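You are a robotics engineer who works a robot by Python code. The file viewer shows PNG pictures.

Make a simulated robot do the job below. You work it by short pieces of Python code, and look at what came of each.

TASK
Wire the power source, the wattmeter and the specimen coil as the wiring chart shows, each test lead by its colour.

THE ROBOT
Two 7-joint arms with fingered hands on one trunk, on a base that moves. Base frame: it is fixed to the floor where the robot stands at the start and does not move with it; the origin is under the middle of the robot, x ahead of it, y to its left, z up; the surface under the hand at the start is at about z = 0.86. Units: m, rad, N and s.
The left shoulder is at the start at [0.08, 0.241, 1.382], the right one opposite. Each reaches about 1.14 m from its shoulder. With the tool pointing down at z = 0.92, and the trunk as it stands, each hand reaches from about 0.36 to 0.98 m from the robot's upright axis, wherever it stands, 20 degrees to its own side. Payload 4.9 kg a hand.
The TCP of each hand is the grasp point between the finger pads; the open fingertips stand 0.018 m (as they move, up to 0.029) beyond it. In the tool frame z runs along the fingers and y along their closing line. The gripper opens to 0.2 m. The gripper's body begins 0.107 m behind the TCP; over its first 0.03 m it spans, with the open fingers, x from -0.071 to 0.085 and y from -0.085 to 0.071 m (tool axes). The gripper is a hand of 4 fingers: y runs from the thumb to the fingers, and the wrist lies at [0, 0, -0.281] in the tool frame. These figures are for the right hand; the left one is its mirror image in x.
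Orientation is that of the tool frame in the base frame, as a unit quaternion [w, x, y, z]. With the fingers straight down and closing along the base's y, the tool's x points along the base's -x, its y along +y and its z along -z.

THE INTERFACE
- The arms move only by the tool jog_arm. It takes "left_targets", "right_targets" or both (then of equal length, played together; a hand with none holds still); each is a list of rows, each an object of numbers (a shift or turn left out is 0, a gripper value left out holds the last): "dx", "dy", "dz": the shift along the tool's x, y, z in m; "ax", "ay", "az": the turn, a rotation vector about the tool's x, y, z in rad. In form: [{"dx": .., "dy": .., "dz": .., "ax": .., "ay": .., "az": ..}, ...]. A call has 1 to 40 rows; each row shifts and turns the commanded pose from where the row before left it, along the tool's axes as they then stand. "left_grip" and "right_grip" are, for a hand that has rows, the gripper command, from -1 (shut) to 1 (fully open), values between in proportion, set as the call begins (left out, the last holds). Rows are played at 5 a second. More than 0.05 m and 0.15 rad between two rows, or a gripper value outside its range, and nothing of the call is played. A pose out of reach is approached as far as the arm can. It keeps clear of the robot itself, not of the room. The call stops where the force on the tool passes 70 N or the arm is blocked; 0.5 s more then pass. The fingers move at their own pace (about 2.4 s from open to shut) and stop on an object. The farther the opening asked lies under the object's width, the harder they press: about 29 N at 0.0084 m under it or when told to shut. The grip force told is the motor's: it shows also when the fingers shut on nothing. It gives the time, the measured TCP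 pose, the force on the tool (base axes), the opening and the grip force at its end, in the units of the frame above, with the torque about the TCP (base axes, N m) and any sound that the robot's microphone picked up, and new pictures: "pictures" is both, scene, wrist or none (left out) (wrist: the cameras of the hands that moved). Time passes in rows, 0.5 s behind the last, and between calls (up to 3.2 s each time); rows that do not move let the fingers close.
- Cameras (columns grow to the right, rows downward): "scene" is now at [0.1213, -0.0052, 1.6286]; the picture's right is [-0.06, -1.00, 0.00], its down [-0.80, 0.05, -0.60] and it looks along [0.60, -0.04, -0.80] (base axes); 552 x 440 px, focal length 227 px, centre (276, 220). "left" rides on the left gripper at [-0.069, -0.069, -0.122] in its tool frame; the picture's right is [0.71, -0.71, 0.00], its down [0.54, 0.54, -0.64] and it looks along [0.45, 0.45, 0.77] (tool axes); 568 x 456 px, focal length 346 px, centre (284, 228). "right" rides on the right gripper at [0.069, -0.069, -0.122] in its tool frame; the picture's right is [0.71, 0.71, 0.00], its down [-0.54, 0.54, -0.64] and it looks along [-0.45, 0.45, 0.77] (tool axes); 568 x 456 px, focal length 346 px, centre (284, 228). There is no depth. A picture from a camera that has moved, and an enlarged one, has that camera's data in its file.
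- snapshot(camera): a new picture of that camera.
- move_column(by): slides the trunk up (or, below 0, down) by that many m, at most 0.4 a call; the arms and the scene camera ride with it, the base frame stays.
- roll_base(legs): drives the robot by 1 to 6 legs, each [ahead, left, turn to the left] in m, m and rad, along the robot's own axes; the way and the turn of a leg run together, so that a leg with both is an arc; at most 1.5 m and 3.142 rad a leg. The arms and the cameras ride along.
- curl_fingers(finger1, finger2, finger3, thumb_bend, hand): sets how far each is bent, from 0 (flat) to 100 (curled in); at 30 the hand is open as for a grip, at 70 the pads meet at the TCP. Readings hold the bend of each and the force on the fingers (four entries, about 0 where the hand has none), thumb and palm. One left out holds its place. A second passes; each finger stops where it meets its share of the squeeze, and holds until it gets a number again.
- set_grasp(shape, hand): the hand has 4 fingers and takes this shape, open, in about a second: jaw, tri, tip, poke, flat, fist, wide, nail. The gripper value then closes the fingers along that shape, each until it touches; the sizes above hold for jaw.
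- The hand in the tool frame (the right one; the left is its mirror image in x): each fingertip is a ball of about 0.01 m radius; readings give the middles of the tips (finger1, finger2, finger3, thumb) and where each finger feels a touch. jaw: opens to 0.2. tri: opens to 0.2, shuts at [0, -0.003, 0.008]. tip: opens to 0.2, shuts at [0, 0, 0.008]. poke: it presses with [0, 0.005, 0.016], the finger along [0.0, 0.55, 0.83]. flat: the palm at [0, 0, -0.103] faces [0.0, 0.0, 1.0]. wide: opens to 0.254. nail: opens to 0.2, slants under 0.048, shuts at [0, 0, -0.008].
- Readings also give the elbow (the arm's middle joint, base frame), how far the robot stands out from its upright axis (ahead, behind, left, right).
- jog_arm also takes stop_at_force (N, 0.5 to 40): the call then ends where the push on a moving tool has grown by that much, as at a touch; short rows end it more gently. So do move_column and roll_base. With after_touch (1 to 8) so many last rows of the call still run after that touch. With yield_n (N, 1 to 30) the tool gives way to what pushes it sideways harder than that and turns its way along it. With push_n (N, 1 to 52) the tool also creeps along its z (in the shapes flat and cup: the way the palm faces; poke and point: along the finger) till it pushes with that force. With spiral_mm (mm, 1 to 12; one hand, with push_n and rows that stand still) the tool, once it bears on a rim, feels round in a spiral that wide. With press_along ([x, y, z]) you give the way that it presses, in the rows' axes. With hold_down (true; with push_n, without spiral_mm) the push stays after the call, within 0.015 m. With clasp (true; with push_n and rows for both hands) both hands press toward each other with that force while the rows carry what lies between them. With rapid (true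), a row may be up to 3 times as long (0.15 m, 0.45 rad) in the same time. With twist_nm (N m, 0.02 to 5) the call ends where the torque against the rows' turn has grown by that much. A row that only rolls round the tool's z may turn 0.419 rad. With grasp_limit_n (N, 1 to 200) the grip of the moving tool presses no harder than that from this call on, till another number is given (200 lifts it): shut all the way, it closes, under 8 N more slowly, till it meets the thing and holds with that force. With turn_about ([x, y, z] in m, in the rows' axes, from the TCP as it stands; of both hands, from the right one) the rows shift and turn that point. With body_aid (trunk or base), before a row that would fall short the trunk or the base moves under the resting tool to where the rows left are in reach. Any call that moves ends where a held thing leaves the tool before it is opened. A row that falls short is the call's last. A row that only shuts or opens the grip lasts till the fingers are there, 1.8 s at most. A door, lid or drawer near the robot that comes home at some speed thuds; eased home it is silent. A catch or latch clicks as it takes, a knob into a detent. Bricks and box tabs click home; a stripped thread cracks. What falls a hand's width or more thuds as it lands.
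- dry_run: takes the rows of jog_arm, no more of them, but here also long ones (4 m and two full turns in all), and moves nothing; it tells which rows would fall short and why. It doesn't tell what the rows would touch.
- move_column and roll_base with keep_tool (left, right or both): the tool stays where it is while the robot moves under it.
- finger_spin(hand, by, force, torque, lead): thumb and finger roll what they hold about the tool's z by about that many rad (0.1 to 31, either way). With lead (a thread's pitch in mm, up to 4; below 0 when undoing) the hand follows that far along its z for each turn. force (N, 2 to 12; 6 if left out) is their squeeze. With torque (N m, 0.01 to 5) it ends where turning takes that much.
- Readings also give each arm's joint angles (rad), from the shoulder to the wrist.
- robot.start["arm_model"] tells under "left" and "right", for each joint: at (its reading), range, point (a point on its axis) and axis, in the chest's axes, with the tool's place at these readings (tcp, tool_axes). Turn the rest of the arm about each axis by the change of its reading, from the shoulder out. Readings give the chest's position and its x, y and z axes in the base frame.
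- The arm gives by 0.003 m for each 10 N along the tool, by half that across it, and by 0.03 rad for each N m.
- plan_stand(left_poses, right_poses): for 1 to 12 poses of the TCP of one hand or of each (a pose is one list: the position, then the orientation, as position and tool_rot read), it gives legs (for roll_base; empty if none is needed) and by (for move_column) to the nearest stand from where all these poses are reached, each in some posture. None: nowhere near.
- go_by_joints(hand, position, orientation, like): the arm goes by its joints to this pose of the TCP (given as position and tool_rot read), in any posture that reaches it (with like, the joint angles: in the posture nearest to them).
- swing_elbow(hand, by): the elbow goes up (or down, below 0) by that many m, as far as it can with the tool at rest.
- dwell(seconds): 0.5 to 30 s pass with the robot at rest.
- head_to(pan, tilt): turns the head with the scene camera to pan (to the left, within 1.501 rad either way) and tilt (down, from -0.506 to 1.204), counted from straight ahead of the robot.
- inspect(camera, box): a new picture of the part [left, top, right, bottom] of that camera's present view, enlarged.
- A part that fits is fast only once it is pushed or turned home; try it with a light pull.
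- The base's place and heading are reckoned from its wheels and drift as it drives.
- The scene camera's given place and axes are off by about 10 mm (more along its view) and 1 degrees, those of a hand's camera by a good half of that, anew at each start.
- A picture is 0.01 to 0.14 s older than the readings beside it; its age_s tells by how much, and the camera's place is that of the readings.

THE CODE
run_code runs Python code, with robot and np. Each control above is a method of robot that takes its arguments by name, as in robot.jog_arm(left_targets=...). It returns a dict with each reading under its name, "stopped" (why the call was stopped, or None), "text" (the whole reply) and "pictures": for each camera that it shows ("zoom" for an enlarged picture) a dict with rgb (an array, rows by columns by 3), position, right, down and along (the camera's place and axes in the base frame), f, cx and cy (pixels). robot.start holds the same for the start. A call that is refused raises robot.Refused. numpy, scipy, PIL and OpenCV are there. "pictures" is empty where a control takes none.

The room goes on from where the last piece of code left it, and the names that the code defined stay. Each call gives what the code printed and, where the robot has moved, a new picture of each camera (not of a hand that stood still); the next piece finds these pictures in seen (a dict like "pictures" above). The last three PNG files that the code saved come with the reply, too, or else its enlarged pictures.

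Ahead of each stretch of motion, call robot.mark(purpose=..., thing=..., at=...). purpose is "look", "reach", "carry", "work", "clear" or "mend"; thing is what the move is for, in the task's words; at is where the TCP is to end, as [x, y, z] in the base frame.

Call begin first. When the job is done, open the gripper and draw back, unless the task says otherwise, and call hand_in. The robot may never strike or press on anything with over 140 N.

Request:
begin()

```text
The code runs in /workdir/runs/start0.
time_s: 0.0
left_position: [0.7243, 0.2212, 1.1498]
left_tool_rot: [-0.001, -0.001, 1.0, 0.0]
left_ft_force: [0.6, 0.0, -0.5]
left_moment: [0.0, 0.0, 0.02]
left_opening: 0.2
left_finger_force: 0.2
left_shape: jaw
left_bend: [30.0, 30.0, 30.0, 30.0]
left_finger forces: [0.0, 0.0, 0.1, 0.0, 0.0, 0.0]
left_fingertips: [[-0.11, 0.0004, 0.0079], [0.0001, 0.1101, 0.0081], [0.1099, -0.0001, 0.0072], [0.0002, -0.1102, 0.0081]]
left_joint angles: [0.766, 1.74, -1.621, 1.67, -1.41, 1.501, -0.677]
left_elbow: [0.427, 0.5149, 1.457]
right_position: [0.6215, -0.2095, 1.1783]
right_tool_rot: [-0.001, 0.0, 1.0, 0.0]
right_ft_force: [0.9, 0.0, -1.0]
right_moment: [-0.03, 0.01, 0.01]
right_opening: 0.1997
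right_finger_force: 0.1
right_shape: jaw
right_bend: [30.0, 30.0, 30.0, 30.0]
right_finger forces: [0.0, 0.1, 0.1, 0.1, 0.0, 0.1]
right_fingertips: [[0.1099, -0.0001, 0.008], [0.0004, 0.1094, 0.0084], [-0.1084, 0.0, 0.0078], [0.0, -0.1099, 0.008]]
right_joint angles: [0.799, 1.325, -1.189, 1.984, 1.482, -2.014, -0.456]
right_elbow: [0.4138, -0.5297, 1.2913]
trunk travel left (down, up): [-0.4, 0.44]
robot x, y, heading: [-0.0005, -0.0001, -0.002]
stands out: [0.844, 0.3, 0.602, 0.617]
chest position: [0.0073, -0.0012, 1.3814]
chest axes: [[1.0, 0.0, -0.0051], [0.0, 1.0, 0.0], [0.0051, 0.0, 1.0]]
head pan, tilt: [-0.063, 0.927]
at 0 s; pictures: scene, right, left
```

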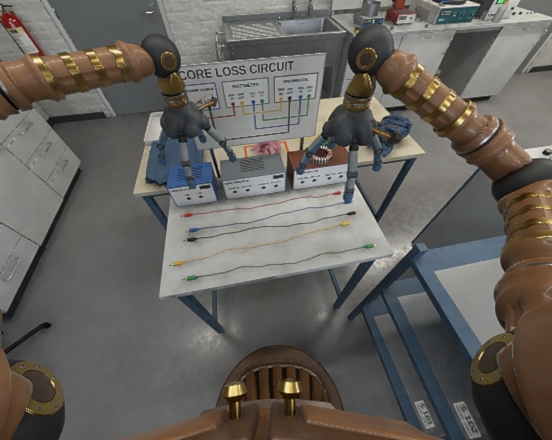

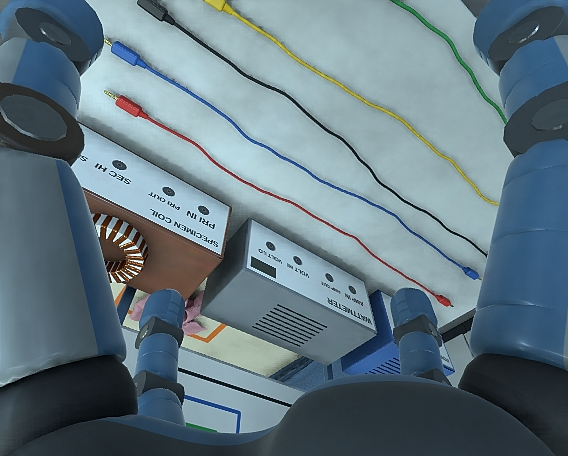

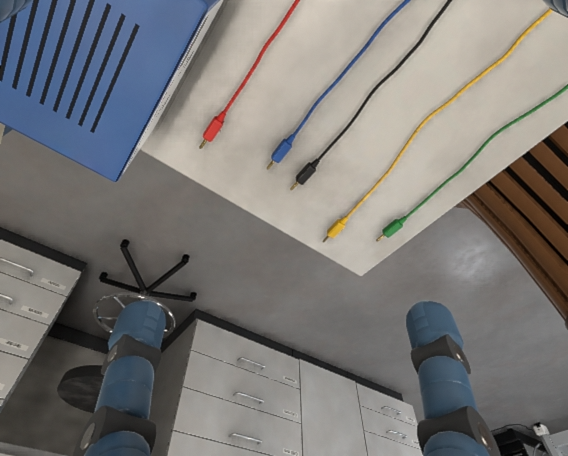

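```python
from PIL import Image
import json
def sv(p,name):
    Image.fromarray(np.asarray(p['rgb']).astype(np.uint8)).save(name)
r=robot.inspect(camera='scene',box=[170,50,330,150]); sv(r['pictures']['zoom'],'a.png')
print({k:v for k,v in r['pictures']['zoom'].items() if k!='rgb'}, r['pictures']['zoom']['rgb'].shape)
r=robot.inspect(camera='scene',box=[160,135,280,225]); sv(r['pictures']['zoom'],'b.png')
r=robot.inspect(camera='scene',box=[260,130,380,220]); sv(r['pictures']['zoom'],'c.png')
print(robot.start.keys())
print(robot.start['arm_model'])
for k,p in robot.start['pictures'].items(): print(k,{a:v for a,v in p.items() if a!='rgb'})
```

```text
{'position': array([ 0.1213, -0.0052,  1.6286]), 'right': array([-6.24e-02, -9.98e-01,  3.00e-04]), 'down': array([-0.8012,  0.0499, -0.5963]), 'along': array([ 0.5952, -0.0375, -0.8027]), 'f': 784.0, 'cx': 365.7, 'cy': 634.0, 'age_s': 0.095} (440, 552, 3)
dict_keys(['stopped', 'text', 'time_s', 'left_position', 'left_tool_rot', 'left_ft_force', 'left_moment', 'left_opening', 'left_finger_force', 'left_shape', 'left_bend', 'left_finger forces', 'left_fingertips', 'left_joint angles', 'left_elbow', 'right_position', 'right_tool_rot', 'right_ft_force', 'right_moment', 'right_opening', 'right_finger_force', 'right_shape', 'right_bend', 'right_finger forces', 'right_fingertips', 'right_joint angles', 'right_elbow', 'trunk travel left (down, up)', 'robot x, y, heading', 'stands out', 'chest position', 'chest axes', 'head pan, tilt', 'pictures', 'arm_model'])
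{'left': {'at': [0.76672, 1.74027, -1.62159, 1.66993, -1.41023, 1.50168, -0.67684], 'range': [[-1.8675, 1.8675], [-1.15192, 2.16421], [-2.56563, 2.56563], [0.03491, 2.56563], [-2.86234, 2.86234], [-2.00713, 2.00713], [-3.00197, 3.00197]], 'point': [[0.0724, 0.241, 0.1108], [0.0729, 0.241, 0.0005], [0.1681, 0.3327, 0.0236], [0.419, 0.5172, 0.0757], [0.5337, 0.4398, 0.0742], [0.7093, 0.2215, 0.0564], [0.71, 0.2215, -0.0136]], 'axis': [[-0.0051, 0.0, 1.0], [0.6937, -0.7202, 0.0036], [-0.709, -0.6838, -0.1723], [0.0911, 0.1534, -0.9839], [-0.6257, 0.7775, 0.0633], [0.7793, 0.6265, 0.0074], [-0.0094, -0.0002, 1.0]], 'slides': [False, False, False, False, False, False, False], 'tcp': [0.7119, 0.2216, -0.2243], 'tool_axes': [[-1.0, -0.0002, -0.0094], [-0.0002, 1.0, 0.0002], [0.0094, 0.0002, -1.0]]}, 'right': {'at': [0.79954, 1.32558, -1.18805, 1.98374, 1.48144, -2.01341, -0.45553], 'range': [[-1.8675, 1.8675], [-1.15192, 2.16421], [-2.56563, 2.56563], [0.03491, 2.56563], [-2.86234, 2.86234], [-2.00713, 2.00713], [-3.00197, 3.00197]], 'point': [[0.0724, -0.2409, 0.1108], [0.0729, -0.2409, 0.0005], [0.1638, -0.3342, -0.0316], [0.406, -0.5279, -0.0913], [0.4957, -0.4373, -0.0374], [0.6062, -0.2095, 0.0837], [0.6068, -0.2095, 0.0137]], 'axis': [[0.0051, 0.0, -1.0], [-0.717, -0.6971, -0.0037], [0.6775, -0.6955, -0.2393], [-0.1154, -0.4218, 0.8993], [0.3936, 0.8119, 0.4313], [0.8981, -0.4398, 0.0083], [0.0089, -0.0007, -1.0]], 'slides': [False, False, False, False, False, False, False], 'tcp': [0.6087, -0.2096, -0.197], 'tool_axes': [[-1.0, -0.0001, -0.0089], [-0.0001, 1.0, -0.0007], [0.0089, -0.0007, -1.0]]}}
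scene {'position': array([ 0.1213, -0.0052,  1.6286]), 'right': array([-6.24e-02, -9.98e-01,  3.00e-04]), 'down': array([-0.8012,  0.0499, -0.5963]), 'along': array([ 0.5952, -0.0375, -0.8027]), 'f': 227.3, 'cx': 276.0, 'cy': 220.0, 'age_s': 0.095}
right {'position': array([ 0.5521, -0.28  ,  1.3008]), 'right': array([-0.7078,  0.7064,  0.0009]), 'down': array([0.5421, 0.5423, 0.6419]), 'along': array([ 0.453 ,  0.4548, -0.7668]), 'f': 346.3, 'cx': 284.0, 'cy': 228.0, 'age_s': 0.114}
left {'position': array([0.7933, 0.1512, 1.2726]), 'right': array([-0.7068, -0.7075,  0.0013]), 'down': array([-0.5413,  0.5419,  0.6428]), 'along': array([-0.4555,  0.4537, -0.766 ]), 'f': 346.3, 'cx': 284.0, 'cy': 228.0, 'age_s': 0.097}
at 0 s; pictures: a.png, b.png, c.png
```

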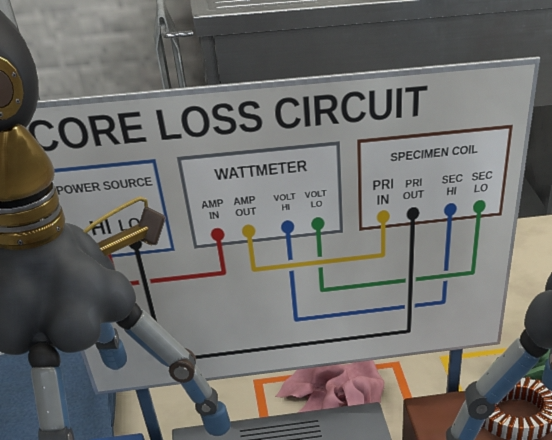

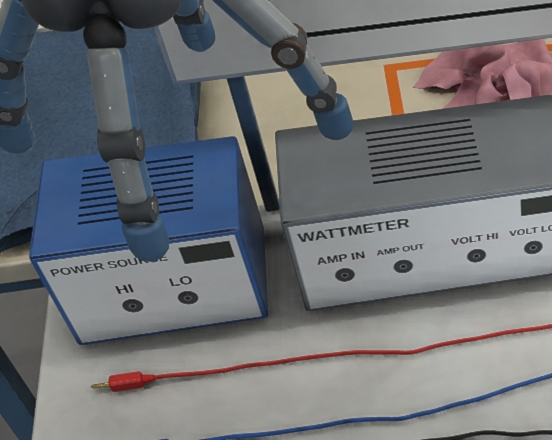

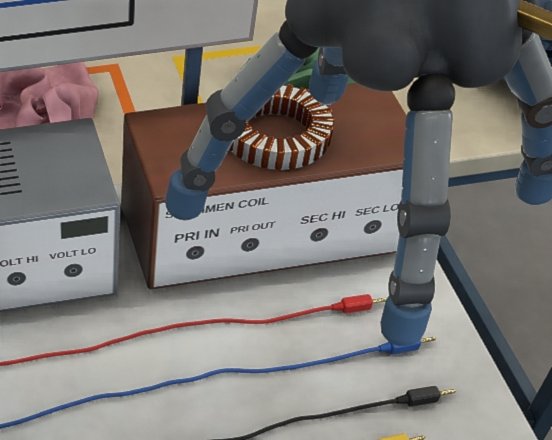

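```python
Z={}
def zoom(cam,box,name):
    r=robot.inspect(camera=cam,box=box); p=r['pictures']['zoom']; sv(p,name+'.png'); Z[name]=p; return p
zoom('scene',[160,200,250,290],'sL')
zoom('scene',[300,180,390,270],'sR')
zoom('scene',[175,75,235,135],'chartL')
```

```text
at 0 s; pictures: sL.png, sR.png, chartL.png
```

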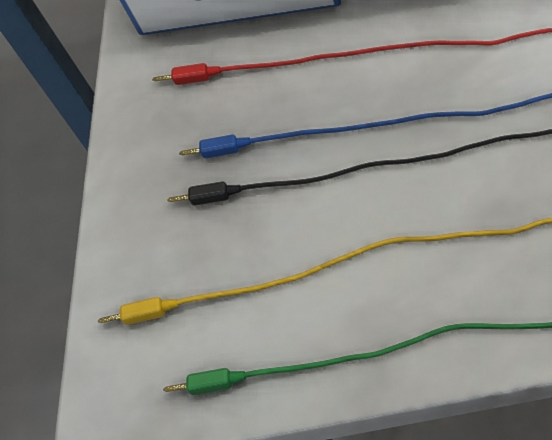

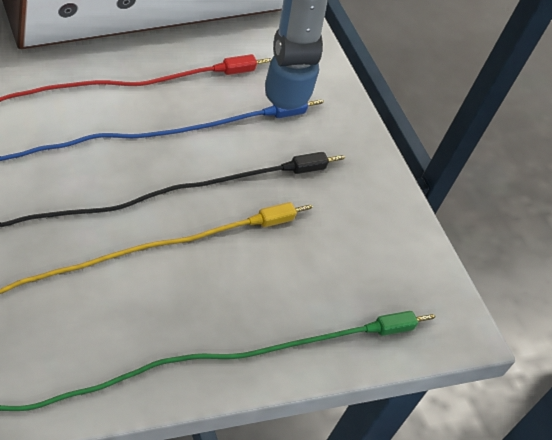

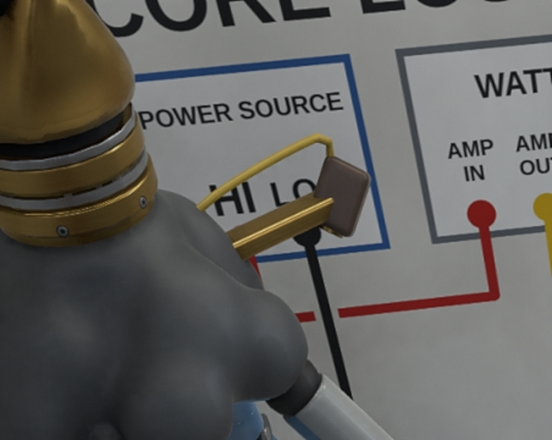

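```python
zoom('left',[180,90,420,280],'lP')
zoom('right',[70,0,250,145],'rP')
zoom('right',[70,120,400,385],'rS')
```

```text
at 0 s; pictures: lP.png, rP.png, rS.png
```

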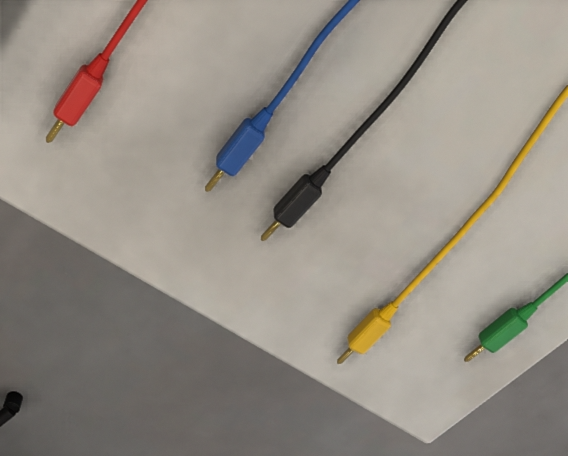

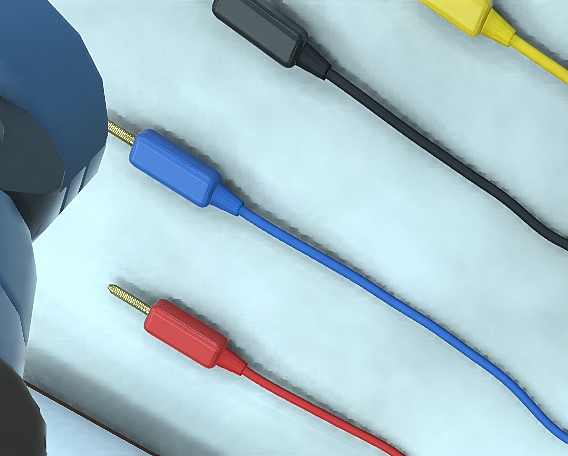

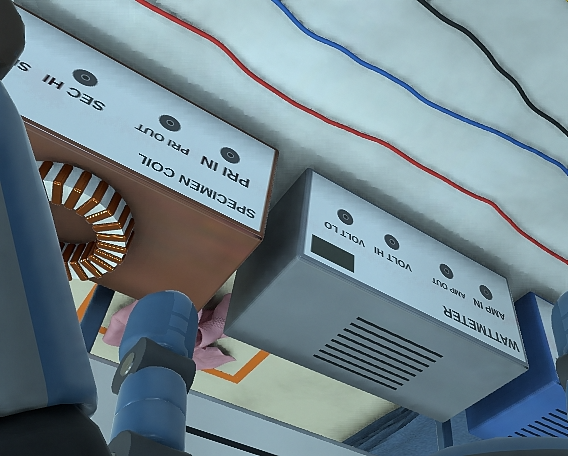

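```python
def ray(p,u,v):
    d=np.array(p['along'])+np.array(p['right'])*(u-p['cx'])/p['f']+np.array(p['down'])*(v-p['cy'])/p['f']
    return np.array(p['position'],float), d/np.linalg.norm(d)
def onz(p,u,v,z):
    o,d=ray(p,u,v); return o+d*(z-o[2])/d[2]
def tri(obs):
    A=np.zeros((3,3));b=np.zeros(3);rs=[]
    for p,u,v in obs:
        o,d=ray(p,u,v);M=np.eye(3)-np.outer(d,d);A+=M;b+=M@o;rs.append((o,M))
    x=np.linalg.solve(A,b); return x,[round(float(np.linalg.norm(M@(x-o))),4) for o,M in rs]
def proj(p,X):
    d=np.array(X)-np.array(p['position']); z=d@p['along']
    return np.array([p['cx']+p['f']*(d@p['right'])/z,p['cy']+p['f']*(d@p['down'])/z])
np.set_printoptions(precision=4,suppress=True,linewidth=160)
zoom('scene',[160,135,280,225],'b');zoom('scene',[260,130,380,220],'c')
for n,a,b in [('red',(153,79),(48,141)),('blue',(179,154),(207,190)),('black',(167,200),(262,239)),('yel',(98,321),(339,362)),('green',(164,390),(466,360))]:
    print(n,'tipL',tri([(Z['sL'],*a),(Z['lP'],*b)]), onz(Z['sL'],*a,0.866),onz(Z['lP'],*b,0.866))
for n,a,b in [('red',(190,73),(79,96)),('blue',(218,146),(240,147)),('black',(208,193),(297,202)),('yel',(142,310),(369,332)),('green',(209,381),(503,331))]:
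    print(n,'bodyL',tri([(Z['sL'],*a),(Z['lP'],*b)]))
print('redR',tri([(Z['sR'],240,64),(Z['rP'],185,333)]))
print('blackR',tri([(Z['sR'],310,162),(Z['rP'],260,27)]))
for n,a,b in [('PRI IN',(196,252),(230,155)),('PRI OUT',(250,244),(170,123)),('SEC HI',(319,234),(85,77)),('VLO',(73,270),(345,217)),('VHI',(17,278),(392,241))]:
    print(n,tri([(Z['c'],*a),(Z['rS'],*b)]))
for n,a,b in [('AIN',(345,274),(486,292)),('AOUT',(403,266),(446,271)),('VHI',(476,255),(392,241)),('VLO',(534,247),(345,217))]:
    print(n,tri([(Z['b'],*a),(Z['rS'],*b)]))
for n,a in [('HI',(132,305)),('LO',(188,297))]: print(n,onz(Z['b'],*a,0.91))
print('SECLO',onz(Z['c'],373,227,0.91))
S=robot.start['pictures']['scene']
for uv in [(159,298),(394,252),(170,200),(352,182)]: print(onz(S,*uv,0.86))
```

```text
red tipL (array([0.7244, 0.3626, 0.878 ]), [0.0038, 0.0038]) [0.7323 0.3641 0.866 ] [0.7222 0.3735 0.866 ]
blue tipL (array([0.645 , 0.3263, 0.8773]), [0.0029, 0.0029]) [0.6519 0.328  0.866 ] [0.6403 0.3346 0.866 ]
black tipL (array([0.6009, 0.3274, 0.8779]), [0.0026, 0.0026]) [0.6078 0.3298 0.866 ] [0.5945 0.3357 0.866 ]
yel tipL (array([0.4984, 0.3581, 0.8795]), [0.0024, 0.0024]) [0.5046 0.362  0.866 ] [0.4876 0.3679 0.866 ]
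green tipL (array([0.4417, 0.2996, 0.8797]), [0.0018, 0.0018]) [0.4473 0.3032 0.866 ] [0.4288 0.3067 0.866 ]
red bodyL (array([0.7283, 0.3315, 0.8783]), [0.0034, 0.0034])
blue bodyL (array([0.6505, 0.2954, 0.8775]), [0.0026, 0.0026])
black bodyL (array([0.605 , 0.2962, 0.8784]), [0.0028, 0.0028])
yel bodyL (array([0.5049, 0.3276, 0.8802]), [0.0026, 0.0026])
green bodyL (array([0.4461, 0.2688, 0.8803]), [0.0018, 0.0018])
redR (array([ 0.7631, -0.3017,  0.9343]), [0.0031, 0.0031])
blackR (array([ 0.6714, -0.3381,  0.9149]), [0.0081, 0.0081])
PRI IN (array([ 0.8141, -0.163 ,  0.95  ]), [0.0032, 0.0032])
PRI OUT (array([ 0.8145, -0.2119,  0.9578]), [0.0025, 0.0025])
SEC HI (array([ 0.8105, -0.272 ,  0.9718]), [0.0013, 0.0013])
VLO (array([ 0.8111, -0.0496,  0.9351]), [0.0045, 0.0045])
VHI (array([0.8059, 0.0023, 0.932 ]), [0.0054, 0.0054])
AIN (array([0.7949, 0.1241, 0.9251]), [0.0061, 0.0061])
AOUT (array([0.8011, 0.071 , 0.9267]), [0.0054, 0.0054])
VHI (array([0.8068, 0.0032, 0.931 ]), [0.0055, 0.0055])
VLO (array([ 0.8101, -0.0504,  0.9363]), [0.0043, 0.0043])
HI [0.7905 0.3233 0.91  ]
LO [0.7973 0.2731 0.91  ]
SECLO [ 0.8838 -0.3526  0.91  ]
[0.3901 0.3712 0.86  ]
[ 0.5115 -0.4808  0.86  ]
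[0.833  0.4286 0.86  ]
[ 0.8958 -0.4202  0.86  ]
at 0 s; pictures: b.png, c.png
```

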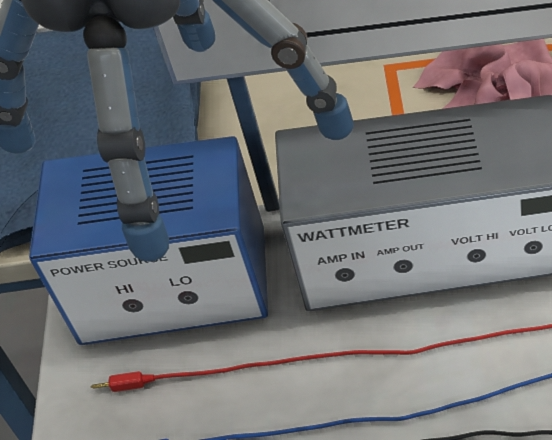

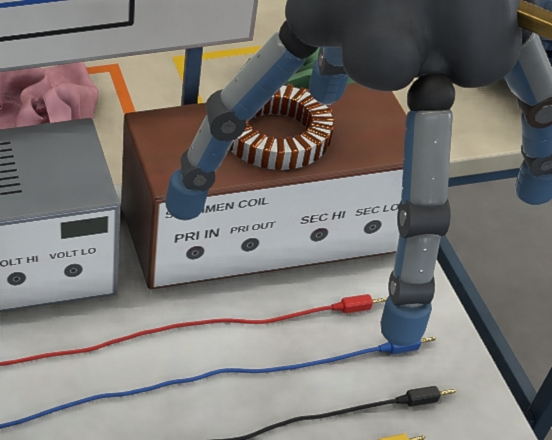

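```python
from scipy.spatial.transform import Rotation as Rot
from scipy.optimize import least_squares
AM=robot.start['arm_model']
def q2R(q): return Rot.from_quat([q[1],q[2],q[3],q[0]]).as_matrix()
def R2q(R):
    q=Rot.from_matrix(R).as_quat(); return [float(q[3]),float(q[0]),float(q[1]),float(q[2])]
st=dict(robot.start)
def fk(h,q,state=None,full=False):
    state=state or st
    m=AM[h]; T=np.eye(4); pts=[]
    for i in range(7):
        a=np.array(m['axis'][i]);a=a/np.linalg.norm(a);p=np.array(m['point'][i])
        pts.append((T@np.r_[p,1])[:3])
        R=Rot.from_rotvec(a*(q[i]-m['at'][i])).as_matrix()
        Ti=np.eye(4);Ti[:3,:3]=R;Ti[:3,3]=p-R@p;T=T@Ti
    C=np.array(state['chest axes']).T; c=np.array(state['chest position'])
    P=c+C@(T@np.r_[m['tcp'],1])[:3]; R=C@T[:3,:3]@np.array(m['tool_axes']).T
    if full: return P,R,[c+C@p for p in pts]
    return P,R
def ik(h,P,R,q0,w=0.01):
    rg=np.array(AM[h]['range'])
    def f(q):
        p,r=fk(h,q); return np.r_[(p-P)*10,Rot.from_matrix(r@R.T).as_rotvec()*3,w*(q-q0)]
    q0=np.clip(np.array(q0,float),rg[:,0]+0.03,rg[:,1]-0.03)
    s=least_squares(f,q0,bounds=(rg[:,0]+0.02,rg[:,1]-0.02)); return s.x,float(np.linalg.norm(s.fun[:6]))
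for h in ['left','right']: print(fk(h,st[h+'_joint angles']))
def toolR(h,yaw,tilt=0.0):
    # pin direction (horizontal) has azimuth yaw; tool z leans toward the pin by tilt
    d=np.array([np.cos(yaw),np.sin(yaw),0]); dn=np.array([0,0,-1.])
    z=dn*np.cos(tilt)+d*np.sin(tilt); f=d*np.cos(tilt)-dn*np.sin(tilt)
    x=f if h=='left' else -f
    return np.array([x,np.cross(z,x),z]).T
qLf=np.array([0.766,1.74,-1.621,1.67,1.73,-1.5,-0.677])
for tilt in [0,0.35,0.6]:
  print('tilt',tilt)
  for P,yaw in [((0.73,0.33,0.87),1.66),((0.45,0.27,0.87),1.66),((0.77,0.32,0.92),0.09),((0.8,-0.05,0.92),0.09)]:
    print('L',P,ik('left',np.array(P),toolR('left',yaw,tilt),qLf))
  for P,yaw in [((0.81,-0.33,0.87),-1.48),((0.53,-0.38,0.87),-1.48),((0.77,0.12,0.92),0.09),((0.84,-0.33,0.92),0.09)]:
    print('R',P,ik('right',np.array(P),toolR('right',yaw,tilt),np.array([0.766,1.74,-1.621,1.67,1.73,-1.5,-0.677])))
```

```text
(array([0.7181, 0.2195, 1.1536]), array([[-1.    ,  0.0008,  0.0047],
       [ 0.0008,  1.    , -0.0011],
       [-0.0047, -0.0011, -1.    ]]))
(array([ 0.6145, -0.2105,  1.1807]), array([[-1.    , -0.0018,  0.0021],
       [-0.0018,  1.    , -0.0013],
       [-0.0021, -0.0013, -1.    ]]))
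tilt 0
L (0.73, 0.33, 0.87) (array([ 0.8568,  1.3494, -1.835 ,  1.4644,  1.3704, -1.2905,  0.7548]), 8.436363280046645e-05)
L (0.45, 0.27, 0.87) (array([ 1.3232,  1.1028, -1.9795,  2.2764,  0.96  , -1.5934,  1.1341]), 0.00012410588341153886)
L (0.77, 0.32, 0.92) (array([ 0.7676,  1.4647, -1.8514,  1.3753,  1.5181, -1.2758, -0.8503]), 1.996496331006736e-05)
L (0.8, -0.05, 0.92) (array([ 0.0933,  1.4195, -1.7784,  0.9881,  1.5567, -1.3149, -0.5683]), 7.170702083458813e-05)
R (0.81, -0.33, 0.87) (array([ 0.6699,  1.3726, -1.8328,  1.1328,  1.4966, -1.2519,  0.4102]), 5.4500837762329124e-05)
R (0.53, -0.38, 0.87) (array([ 1.3188,  1.2884, -1.9358,  2.0327,  1.1495, -1.387 ,  0.7149]), 0.0001019073154981911)
R (0.77, 0.12, 0.92) (array([-0.0158,  1.4168, -1.7733,  0.9695,  1.5564, -1.3174, -0.6581]), 8.309345630887278e-05)
R (0.84, -0.33, 0.92) (array([ 0.6179,  1.4352, -1.8068,  1.05  ,  1.5689, -1.2992, -1.2124]), 7.224475284839657e-05)
tilt 0.35
L (0.73, 0.33, 0.87) (array([ 0.6882,  1.3628, -1.8872,  1.4325,  1.1815, -1.5136,  0.9392]), 8.489708720178182e-05)
L (0.45, 0.27, 0.87) (array([ 1.0455,  1.1048, -1.9931,  2.2218,  0.8818, -1.8948,  1.3622]), 0.00012085738257836912)
L (0.77, 0.32, 0.92) (array([ 0.9303,  1.4399, -1.8884,  1.7013,  1.0804, -1.0768, -0.541 ]), 5.3050050396073784e-05)
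L (0.8, -0.05, 0.92) (array([ 0.2107,  1.4213, -1.8348,  1.3678,  1.1128, -1.2031, -0.1727]), 4.9418425426396246e-05)
R (0.81, -0.33, 0.87) (array([ 0.5515,  1.3836, -1.8969,  1.1726,  1.2209, -1.4024,  0.6511]), 6.913663781265593e-05)
R (0.53, -0.38, 0.87) (array([ 1.1621,  1.2439, -1.9753,  2.08  ,  0.8772, -1.6846,  0.9428]), 0.00010640352941370731)
R (0.77, 0.12, 0.92) (array([ 0.1221,  1.4169, -1.8291,  1.3695,  1.1148, -1.1778, -0.261 ]), 4.7496113877320504e-05)
R (0.84, -0.33, 0.92) (array([ 0.8332,  1.4447, -1.8694,  1.4483,  1.2554, -0.9723, -0.9136]), 3.180511656045934e-05)
tilt 0.6
L (0.73, 0.33, 0.87) (array([ 0.5472,  1.3616, -1.9559,  1.3495,  1.1063, -1.6607,  1.0167]), 8.212441464664616e-05)
L (0.45, 0.27, 0.87) (array([ 0.8024,  1.1959, -2.0649,  2.1248,  0.98  , -1.9871,  1.5622]), 0.0001246881297604679)
L (0.77, 0.32, 0.92) (array([ 1.0459,  1.3124, -1.8867,  1.854 ,  0.6609, -1.0619, -0.3848]), 8.991851827281053e-05)
L (0.8, -0.05, 0.92) (array([ 0.2528,  1.353 , -1.8473,  1.5273,  0.7295, -1.2594,  0.0426]), 7.614029053584085e-05)
R (0.81, -0.33, 0.87) (array([ 0.4376,  1.3714, -1.9637,  1.1279,  1.0819, -1.5278,  0.7596]), 7.273091815972349e-05)
R (0.53, -0.38, 0.87) (array([ 1.017 ,  1.2294, -2.0394,  2.0502,  0.7606, -1.8784,  1.074 ]), 0.00010642301464265357)
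R (0.77, 0.12, 0.92) (array([ 0.1788,  1.341 , -1.8362,  1.5386,  0.7171, -1.2176, -0.0433]), 7.592422207525466e-05)
R (0.84, -0.33, 0.92) (array([ 0.9661,  1.3469, -1.859 ,  1.6237,  0.8636, -0.8534, -0.7109]), 7.082403063384764e-05)
at 0 s; pictures: none, as the robot has not moved
```

```python
zoom('scene',[160,145,240,209],'s1')
zoom('scene',[215,140,295,204],'s2')
zoom('scene',[282,135,362,199],'s3')
```

```text
at 0 s; pictures: s1.png, s2.png, s3.png
```

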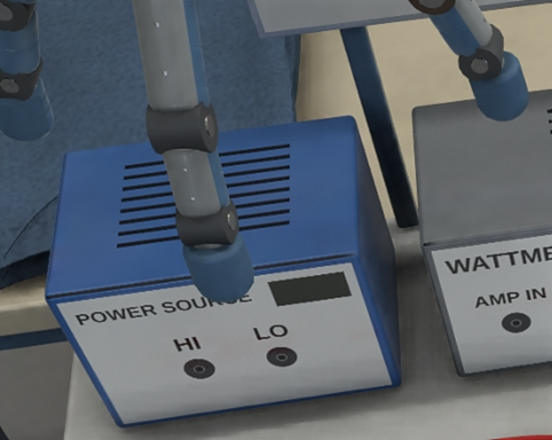

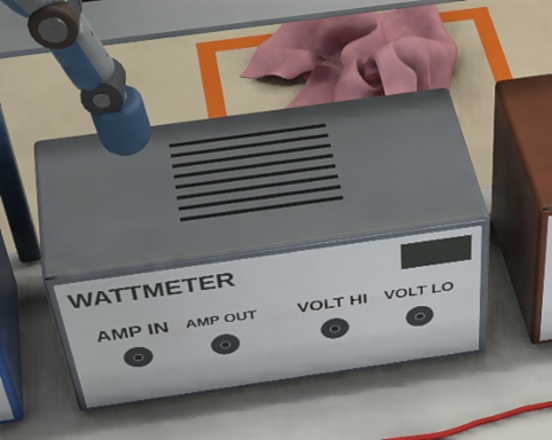

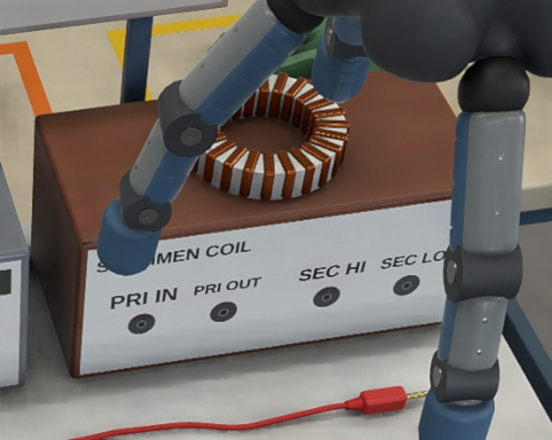

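```python
zoom('left',[60,0,310,200],'l1')
zoom('right',[200,200,400,360],'r1')
zoom('right',[350,230,510,358],'r2')
```

```text
at 0 s; pictures: l1.png, r1.png, r2.png
```

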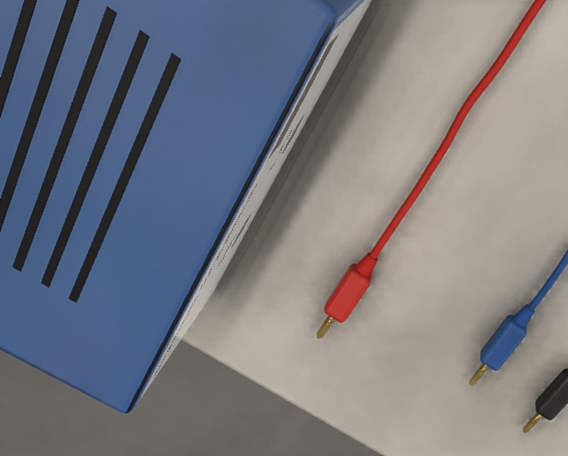

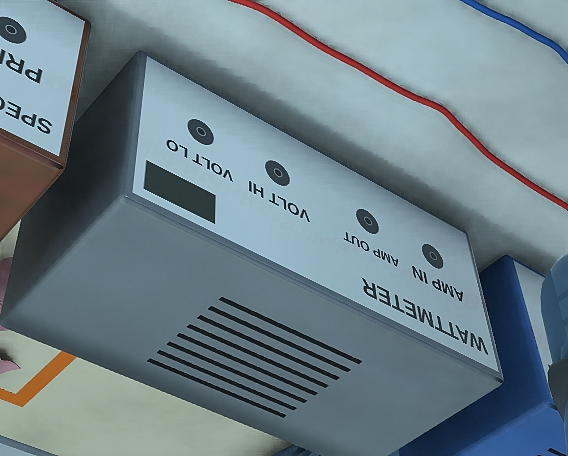

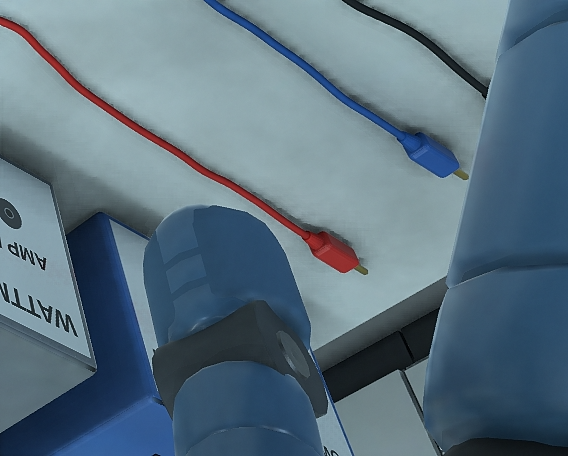

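```python
CAL={c:np.zeros(6) for c in ['scene','left','right']}
def camfix(p,c,cal=None):
    x=CAL[c] if cal is None else cal
    R=np.array([p['right'],p['down'],p['along']],float).T
    U,_,Vt=np.linalg.svd(R);R=U@Vt
    pos=np.array(p['position'])+R@x[:3]; R=R@Rot.from_rotvec(x[3:]).as_matrix()
    return dict(position=pos,right=R[:,0],down=R[:,1],along=R[:,2],f=p['f'],cx=p['cx'],cy=p['cy'])
OBS=[]
def ob(zn,c,**pts):
    p={k:v for k,v in Z[zn].items() if k!='rgb'}
    for n,uv in pts.items(): OBS.append((zn,p,c,n,np.array(uv,float)))
ob('sL','scene',redL_t=(153,79),blueL_t=(179,154),blackL_t=(167,200),yellowL_t=(98,321),greenL_t=(164,390),redL_b=(190,73),blueL_b=(218,146),blackL_b=(208,193),yellowL_b=(142,310),greenL_b=(209,381))
ob('lP','left',redL_t=(48,141),blueL_t=(207,190),blackL_t=(262,239),yellowL_t=(339,362),greenL_t=(466,360),redL_b=(79,96),blueL_b=(240,147),blackL_b=(297,202),yellowL_b=(369,332),greenL_b=(503,331))
ob('r2','right',redL_t=(367,272),redL_b=(336,253),blueL_t=(468,178),blueL_b=(434,156))
ob('sR','scene',redR_b=(240,64),blueR_t=(324,101),blackR_b=(310,162),blackR_t=(344,156),yellowR_b=(279,214),yellowR_t=(312,207),greenR_b=(397,322),greenR_t=(435,316),blueR_b=(290,108))
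ob('rP','right',redR_b=(185,333),redR_t=(109,287),blueR_b=(175,167),blackR_b=(260,27))
ob('s1','scene',HI=(199,369),LO=(282,357),P_tl=(46,297),P_tr=(357,255),P_bl=(120,427),P_br=(400,385),Pv1=(117,246))
ob('l1','left',P_tl=(128,412),P_tr=(335,15),Pv1=(73,300))
ob('s2','scene',AIN=(138,357),AOUT=(225,344),VHI=(334,328),VLO=(419,316),W_tl=(45,279),W_tr=(489,218),W_bl=(83,409),W_br=(485,350),Wv1=(180,220),Wv2=(343,198),Wv3=(169,145),Wv4=(326,125))
ob('r1','right',AIN=(432,256),AOUT=(367,221),VHI=(277,173),VLO=(200,132),W_tl=(502,381),W_tr=(126,195),W_bl=(466,232),W_br=(142,51),Wv1=(361,362),Wv2=(220,298),Wv3=(286,416),Wv4=(148,361),P_br=(506,255))
ob('s3','scene',PIN=(141,324),POUT=(223,312),SHI=(326,297),SLO=(406,285),C_tl=(80,243),C_bl=(76,377))
ob('rS','right',PIN=(230,155),POUT=(170,123),SHI=(85,77),C_tl=(262,238),C_bl=(279,150))
def zgroup(n):
    if n.endswith('_t') or n.endswith('_b'): return 'plug'
    if n in('HI','LO','AIN','AOUT','VHI','VLO','PIN','POUT','SHI','SLO'): return 'sock'
    if n.endswith('_bl') or n.endswith('_br'): return 'tab'
    if n.endswith('_tl') or n.endswith('_tr') or n[1]=='v': return 'top'+n[0]
    return None
PT={}
def bundle(extra=None,verbose=True):
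    names=sorted({o[3] for o in OBS}); groups=sorted({zgroup(n) for n in names}-{None})
    x0=[CAL[c] for c in ['scene','left','right']]
    for n in names:
        if n not in PT:
            o=[o for o in OBS if o[3]==n][0]
            PT[n]=onz(o[1],*o[4],{'plug':0.867,'sock':0.91,'tab':0.86}.get(zgroup(n),0.97))
        x0.append(PT[n])
    x0.append([np.mean([PT[n][2] for n in names if zgroup(n)==g]) for g in groups]); x0=np.concatenate(x0)
    def un(x):
        cal={c:x[6*i:6*i+6] for i,c in enumerate(['scene','left','right'])}
        P={n:x[18+3*i:21+3*i] for i,n in enumerate(names)}; G=dict(zip(groups,x[18+3*len(names):])); return cal,P,G
    def f(x):
        cal,P,G=un(x); r=[]; cc={}
        for zn,p,c,n,uv in OBS:
            if zn not in cc: cc[zn]=camfix(p,c,cal[c])
            sg=1.5 if zgroup(n) in('sock',None) or n[1]=='v' else 3.0
            r+=list((proj(cc[zn],P[n])-uv)/sg)
        for c in cal:
            s=1 if c=='scene' else 0.55
            r+=list(cal[c][:3]/(np.array([0.006,0.006,0.01])*s))+list(cal[c][3:]/(0.012*s))
        for n in names:
            g=zgroup(n)
            if g: r.append((P[n][2]-G[g])/0.001)
        r.append((G['plug']-G['tab']-0.0065)/0.002); r.append((G['tab']-0.86)/0.01)
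        for a,b in [('P_tl','P_bl'),('P_tr','P_br'),('W_tl','W_bl'),('W_tr','W_br'),('C_tl','C_bl')]: r+=list((P[a]-P[b])[:2]/0.002)
        if extra: r+=extra(cal,P,G)
        return np.array(r)
    s=least_squares(f,x0,loss='soft_l1',x_scale=0.01)
    cal,P,G=un(s.x); CAL.update(cal); PT.update(P)
    if verbose:
        print('cost',s.cost,len(s.fun)); print(cal); print(G)
        for n in names: print(n,P[n])
    return s,G
s,G=bundle()
```

```text
cost 9.660094741616241 241
{'scene': array([ 0.0002,  0.0029,  0.0091, -0.0082, -0.0158, -0.0029]), 'left': array([-0.0003,  0.0002,  0.0208, -0.0008, -0.0015,  0.0008]), 'right': array([-0.0017,  0.0013, -0.0079, -0.0009, -0.    ,  0.0072])}
{'plug': np.float64(0.8689580592867628), 'sock': np.float64(0.9042975383192701), 'tab': np.float64(0.8633318440948455), 'topC': np.float64(0.9785486000775323), 'topP': np.float64(0.9793193232010137), 'topW': np.float64(0.9795310423899842)}
AIN [0.8062 0.1441 0.9043]
AOUT [0.8138 0.09   0.9044]
C_bl [ 0.8416 -0.1099  0.8634]
C_tl [ 0.8419 -0.1091  0.9785]
HI [0.779  0.3361 0.9043]
LO [0.7858 0.2866 0.9043]
PIN [ 0.8471 -0.1517  0.9043]
POUT [ 0.8547 -0.2058  0.9043]
P_bl [0.7707 0.3971 0.8633]
P_br [0.7952 0.2238 0.8633]
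P_tl [0.7709 0.3971 0.9792]
P_tr [0.7949 0.2236 0.9792]
Pv1 [0.8095 0.3653 0.9796]
SHI [ 0.8642 -0.275   0.9043]
SLO [ 0.8724 -0.3293  0.9043]
VHI [0.8236 0.0212 0.9043]
VLO [ 0.8311 -0.0331  0.9042]
W_bl [0.8009 0.1853 0.8633]
W_br [ 0.8361 -0.076   0.8636]
W_tl [0.8006 0.1854 0.9792]
W_tr [ 0.8353 -0.0762  0.9793]
Wv1 [0.8452 0.1093 0.9796]
Wv2 [0.8595 0.0109 0.9794]
Wv3 [0.9142 0.1191 0.9799]
Wv4 [0.9287 0.0205 0.9797]
blackL_b [0.5983 0.3072 0.869 ]
blackL_t [0.5941 0.3381 0.8689]
blackR_b [ 0.6902 -0.342   0.869 ]
blackR_t [ 0.6939 -0.3735  0.869 ]
blueL_b [0.6431 0.3061 0.8689]
blueL_t [0.6381 0.3366 0.8688]
blueR_b [ 0.7509 -0.3408  0.8689]
blueR_t [ 0.7562 -0.3723  0.869 ]
greenL_b [0.4408 0.2798 0.8691]
greenL_t [0.4364 0.3105 0.869 ]
greenR_b [ 0.5316 -0.3711  0.869 ]
greenR_t [ 0.5351 -0.4017  0.869 ]
redL_b [0.7198 0.3428 0.869 ]
redL_t [0.7162 0.3734 0.8688]
redR_b [ 0.8047 -0.3074  0.869 ]
redR_t [ 0.809  -0.3378  0.869 ]
yellowL_b [0.4989 0.3388 0.8691]
yellowL_t [0.4923 0.369  0.869 ]
yellowR_b [ 0.6372 -0.3043  0.869 ]
yellowR_t [ 0.6426 -0.333   0.869 ]
at 0 s; pictures: none, as the robot has not moved
```

```python
zoom('scene',[170,45,335,177],'a')
s1=camfix(Z['s1'],'scene'); 
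leg=onz(s1,407,226,0.863); print('leg',leg)
YAW=0.138; N=np.array([np.cos(YAW),np.sin(YAW),0]); Tt=np.array([-np.sin(YAW),np.cos(YAW),0])
def onplane(p,u,v,X,n):
    o,d=ray(p,u,v); return o+d*((X-o)@n)/(d@n)
Sc=camfix(S,'scene')
for uv in [(326,53),(315,135),(197,149),(180,65)]: print(onplane(Sc,*uv,leg-0.01*N,N))
q0=np.array(st['left_joint angles'])
for tgt in [(0.70,0.34,1.08),(0.62,0.33,1.08)]:
    q1,e=ik('left',np.array(tgt),toolR('left',1.69),qLf); print(q1,e)
    for t in np.linspace(0,1,9):
        P,R=fk('left',q0+(q1-q0)*t); print(round(t,2),P,R[:,2])
print(robot.dry_run.__doc__, robot.go_by_joints.__doc__)
```

```text
leg [0.942  0.2338 0.863 ]
[ 0.9936 -0.2104  1.34  ]
[ 0.9939 -0.213   1.0393]
[0.9249 0.2842 1.0421]
[0.9297 0.2498 1.3415]
[ 0.9533  1.726  -1.7666  1.7077  1.701  -1.3578  0.8444] 8.063396022964719e-05
0.0 [0.7181 0.2195 1.1536] [ 0.0047 -0.0011 -1.    ]
0.12 [0.7037 0.0989 1.1797] [-0.0452 -0.484  -0.8739]
0.25 [0.7307 0.0199 1.2553] [ 0.0538 -0.8186 -0.5719]
0.38 [0.802  0.009  1.3311] [ 0.3129 -0.9109 -0.2692]
0.5 [0.8893 0.0653 1.3584] [ 0.6301 -0.764  -0.1391]
0.62 [0.9462 0.1614 1.3161] [ 0.8413 -0.4757 -0.257 ]
0.75 [0.9342 0.2569 1.2226] [ 0.8086 -0.1892 -0.5573]
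0.88 [0.8436 0.3193 1.1264] [ 0.4977 -0.0204 -0.8672]
1.0 [0.7  0.34 1.08] [-0.     -0.     -1.0001]
[ 1.0748  1.7415 -1.7488  1.9631  1.6636 -1.3427  0.9816] 9.541742990344193e-05
0.0 [0.7181 0.2195 1.1536] [ 0.0047 -0.0011 -1.    ]
0.12 [0.692  0.1009 1.1785] [-0.0537 -0.4776 -0.877 ]
0.25 [0.7032 0.0213 1.2521] [ 0.0236 -0.8137 -0.5809]
0.38 [0.7587 0.005  1.3266] [ 0.2608 -0.9234 -0.2818]
0.5 [0.8338 0.0516 1.3542] [ 0.5702 -0.8076 -0.1505]
0.62 [0.8838 0.1377 1.3132] [ 0.7926 -0.5498 -0.2637]
0.75 [0.8679 0.2286 1.2212] [ 0.7828 -0.273  -0.5593]
0.88 [0.7724 0.2958 1.1259] [ 0.4917 -0.0788 -0.8673]
1.0 [0.62 0.33 1.08] [-0.     -0.     -1.0001]
None None
at 0 s; pictures: a.png
```

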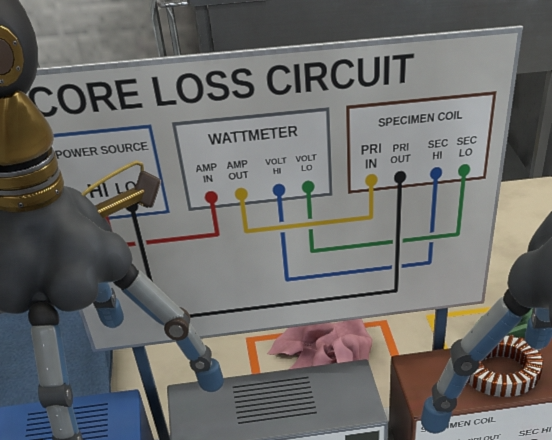

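```python
def show(r,keys=('position','tool_rot','ft_force','moment','opening','finger_force','bend','finger forces','fingertips','joint angles'),hands=('left','right')):
    print('t',r.get('time_s'),'stopped',r.get('stopped'))
    for h in hands:
        for k in keys:
            if h+'_'+k in r: print(' ',h,k,r[h+'_'+k])
def upd(r):
    for k,v in r.items():
        if k!='pictures': st[k]=v
    return r
robot.mark(purpose='reach',thing='red test lead',at=[0.80,-0.307,0.87])
r=upd(robot.set_grasp(shape='nail',hand='right'))
print(r['text'])
zoom('scene',[290,70,440,220],'h')
```

```text
time_s: 0.9
left_position: [0.7246, 0.2213, 1.1499]
left_tool_rot: [-0.001, -0.001, 1.0, 0.0]
left_ft_force: [0.4, -0.1, 0.1]
left_moment: [-0.02, -0.02, -0.03]
left_opening: 0.2
left_finger_force: 0.0
left_shape: jaw
left_bend: [30.0, 30.0, 30.0, 30.0]
left_finger forces: [0.0, 0.0, 0.0, 0.0, 0.0, 0.1]
left_fingertips: [[-0.11, 0.0004, 0.0079], [0.0001, 0.1101, 0.0081], [0.1099, -0.0001, 0.0072], [0.0002, -0.1102, 0.0081]]
left_joint angles: [0.766, 1.74, -1.621, 1.669, -1.408, 1.503, -0.679]
left_elbow: [0.4266, 0.5179, 1.4571]
right_position: [0.6218, -0.2095, 1.1786]
right_tool_rot: [-0.001, 0.0, 1.0, 0.0]
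right_ft_force: [0.4, 0.4, 0.9]
right_moment: [-0.01, 0.01, 0.0]
right_opening: 0.1997
right_finger_force: 0.1
right_shape: nail
right_bend: [0.0, 30.0, 0.0, 30.0]
right_finger forces: [0.0, 0.0, 0.0, 0.1, 0.0, 0.0]
right_fingertips: [[0.1446, 0.0, -0.0122], [0.0004, 0.1094, 0.0084], [-0.1439, 0.0001, -0.0125], [0.0, -0.1099, 0.008]]
right_joint angles: [0.799, 1.326, -1.189, 1.981, 1.482, -2.014, -0.456]
right_elbow: [0.4138, -0.5297, 1.2913]
trunk travel left (down, up): [-0.4, 0.44]
robot x, y, heading: [-0.0005, -0.0001, -0.002]
stands out: [0.845, 0.3, 0.601, 0.617]
chest position: [0.0073, -0.0012, 1.3814]
chest axes: [[1.0, 0.0, -0.0051], [0.0, 1.0, 0.0], [0.0051, 0.0, 1.0]]
head pan, tilt: [-0.063, 0.927]
at 1 s; pictures: scene, h.png
```

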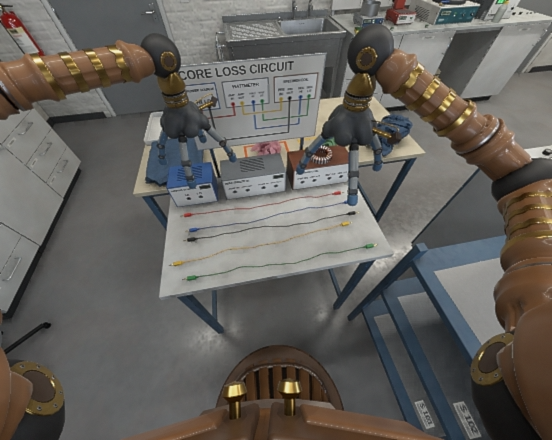

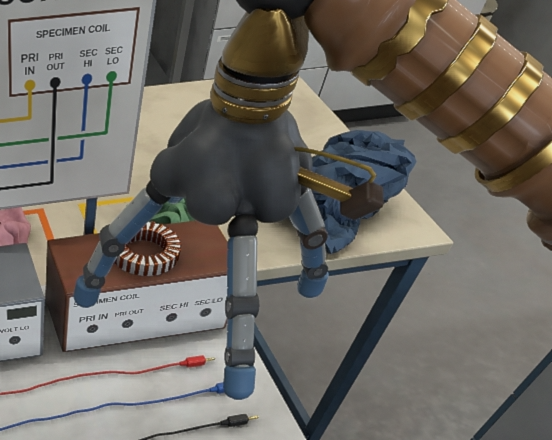

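```python
p=robot.snapshot(camera='right')['pictures']['right']; sv(p,'r0.png'); Z['r0']=p
r=upd(robot.curl_fingers(finger1=100,hand='right'))
show(r,hands=['right'])
zoom('scene',[305,100,415,210],'h')
p=robot.snapshot(camera='right')['pictures']['right']; sv(p,'r1b.png'); Z['r1b']=p
```

```text
t 2.9 stopped None
  right position [0.6188, -0.2092, 1.178]
  right tool_rot [-0.001, 0.0, 1.0, 0.0]
  right ft_force [-1.1, 0.5, 0.3]
  right moment [0.0, 0.0, -0.02]
  right opening 0.1104
  right finger_force 0.0
  right bend [48.0, 30.0, 0.0, 30.0]
  right finger forces [0.0, 0.0, 0.0, 0.0, 0.0, 0.1]
  right fingertips [[0.0615, -0.0002, 0.0152], [0.0004, 0.1094, 0.0084], [-0.1463, 0.0001, -0.0134], [0.0, -0.1099, 0.008]]
  right joint angles [0.799, 1.325, -1.187, 1.988, 1.484, -2.016, -0.452]
at 3 s; pictures: scene, right, r0.png, h.png, r1b.png
```

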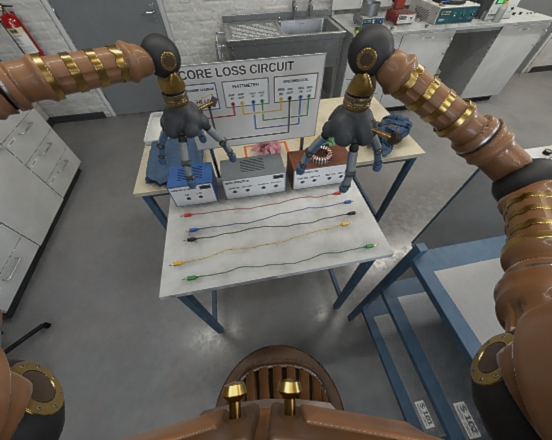

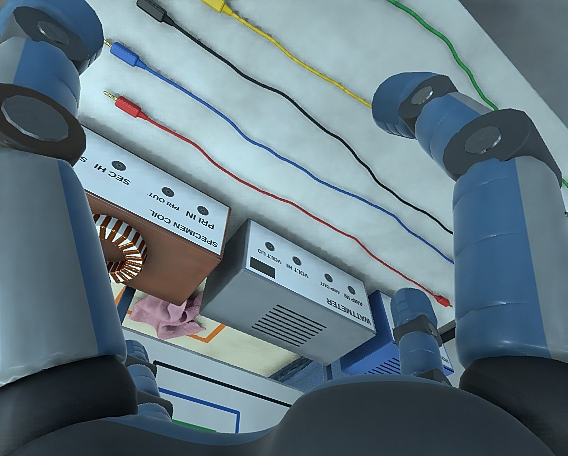

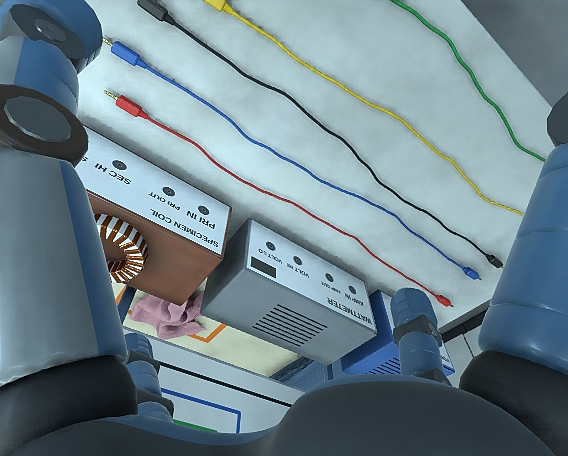

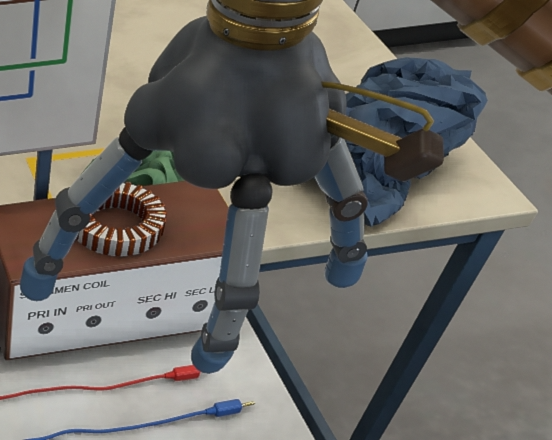

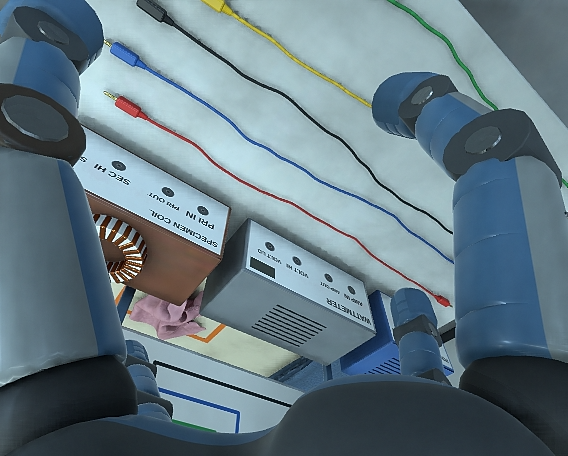

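```python
print(r['text'][:300])
r=upd(robot.dwell(seconds=1.5))
show(r,hands=['right'])
zoom('scene',[305,100,415,210],'h')
```

```text
time_s: 2.9
left_position: [0.7245, 0.2213, 1.15]
left_tool_rot: [-0.001, -0.001, 1.0, 0.0]
left_ft_force: [0.1, -0.3, 1.2]
left_mean force: [0.21, -0.09, -0.03]
left_moment: [0.04, 0.0, 0.0]
left_opening: 0.2
left_finger_force: 0.0
left_shape: jaw
left_bend: [30.0, 30.0, 30.0, 30.0]
left_finger for
t 4.4 stopped None
  right position [0.619, -0.2093, 1.1779]
  right tool_rot [-0.001, 0.0, 1.0, 0.0]
  right ft_force [-0.3, 0.1, 0.0]
  right moment [0.0, 0.01, 0.01]
  right opening 0.0972
  right finger_force 0.0
  right bend [81.0, 30.0, 0.0, 32.0]
  right finger forces [0.0, 0.0, 0.1, 0.0, 0.0, 0.0]
  right fingertips [[-0.0068, 0.0005, -0.0161], [0.0004, 0.1094, 0.0084], [-0.1463, 0.0001, -0.0134], [0.0, -0.1099, 0.008]]
  right joint angles [0.799, 1.325, -1.187, 1.986, 1.484, -2.016, -0.452]
at 4 s; pictures: scene, right, h.png
```

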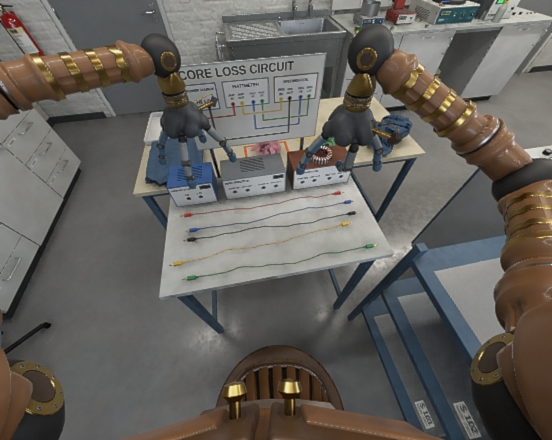

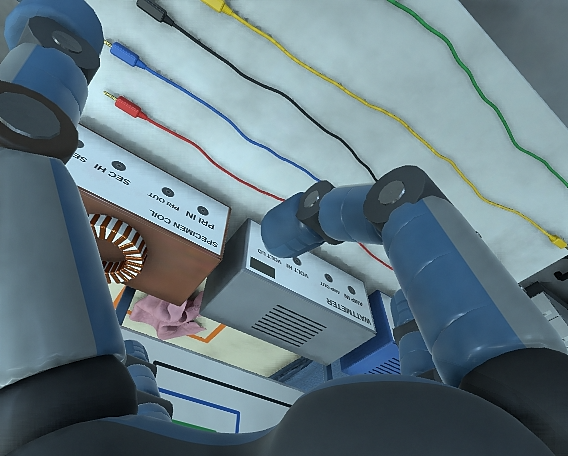

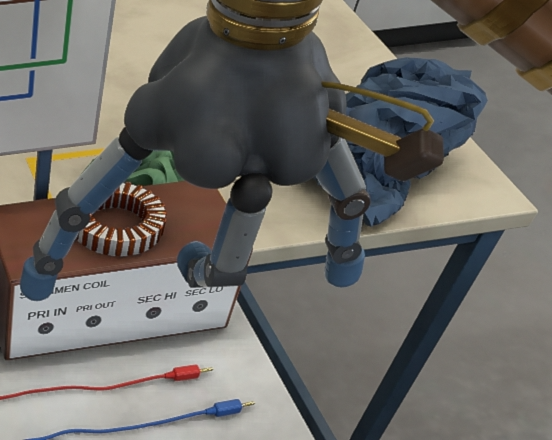

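```python
p=robot.snapshot(camera='right')['pictures']['right']; Z['r81']=p; sv(p,'r81.png')
r=upd(robot.dwell(seconds=1.5))
show(r,hands=['right'])
zoom('scene',[305,100,415,210],'h')
p=robot.snapshot(camera='right')['pictures']['right']; Z['r100']=p; sv(p,'r100.png')
```

```text
t 5.9 stopped None
  right position [0.619, -0.2092, 1.1779]
  right tool_rot [-0.001, 0.0, 1.0, 0.0]
  right ft_force [-0.1, 0.2, -1.1]
  right moment [-0.01, 0.0, 0.02]
  right opening 0.1155
  right finger_force 0.0
  right bend [100.0, 30.0, 0.0, 32.0]
  right finger forces [0.0, 0.0, 0.1, 0.0, 0.0, 0.0]
  right fingertips [[-0.0257, 0.0008, -0.0572], [0.0004, 0.1094, 0.0084], [-0.1463, 0.0001, -0.0134], [0.0, -0.1099, 0.008]]
  right joint angles [0.799, 1.325, -1.187, 1.986, 1.484, -2.016, -0.452]
at 6 s; pictures: scene, right, r81.png, h.png, r100.png
```

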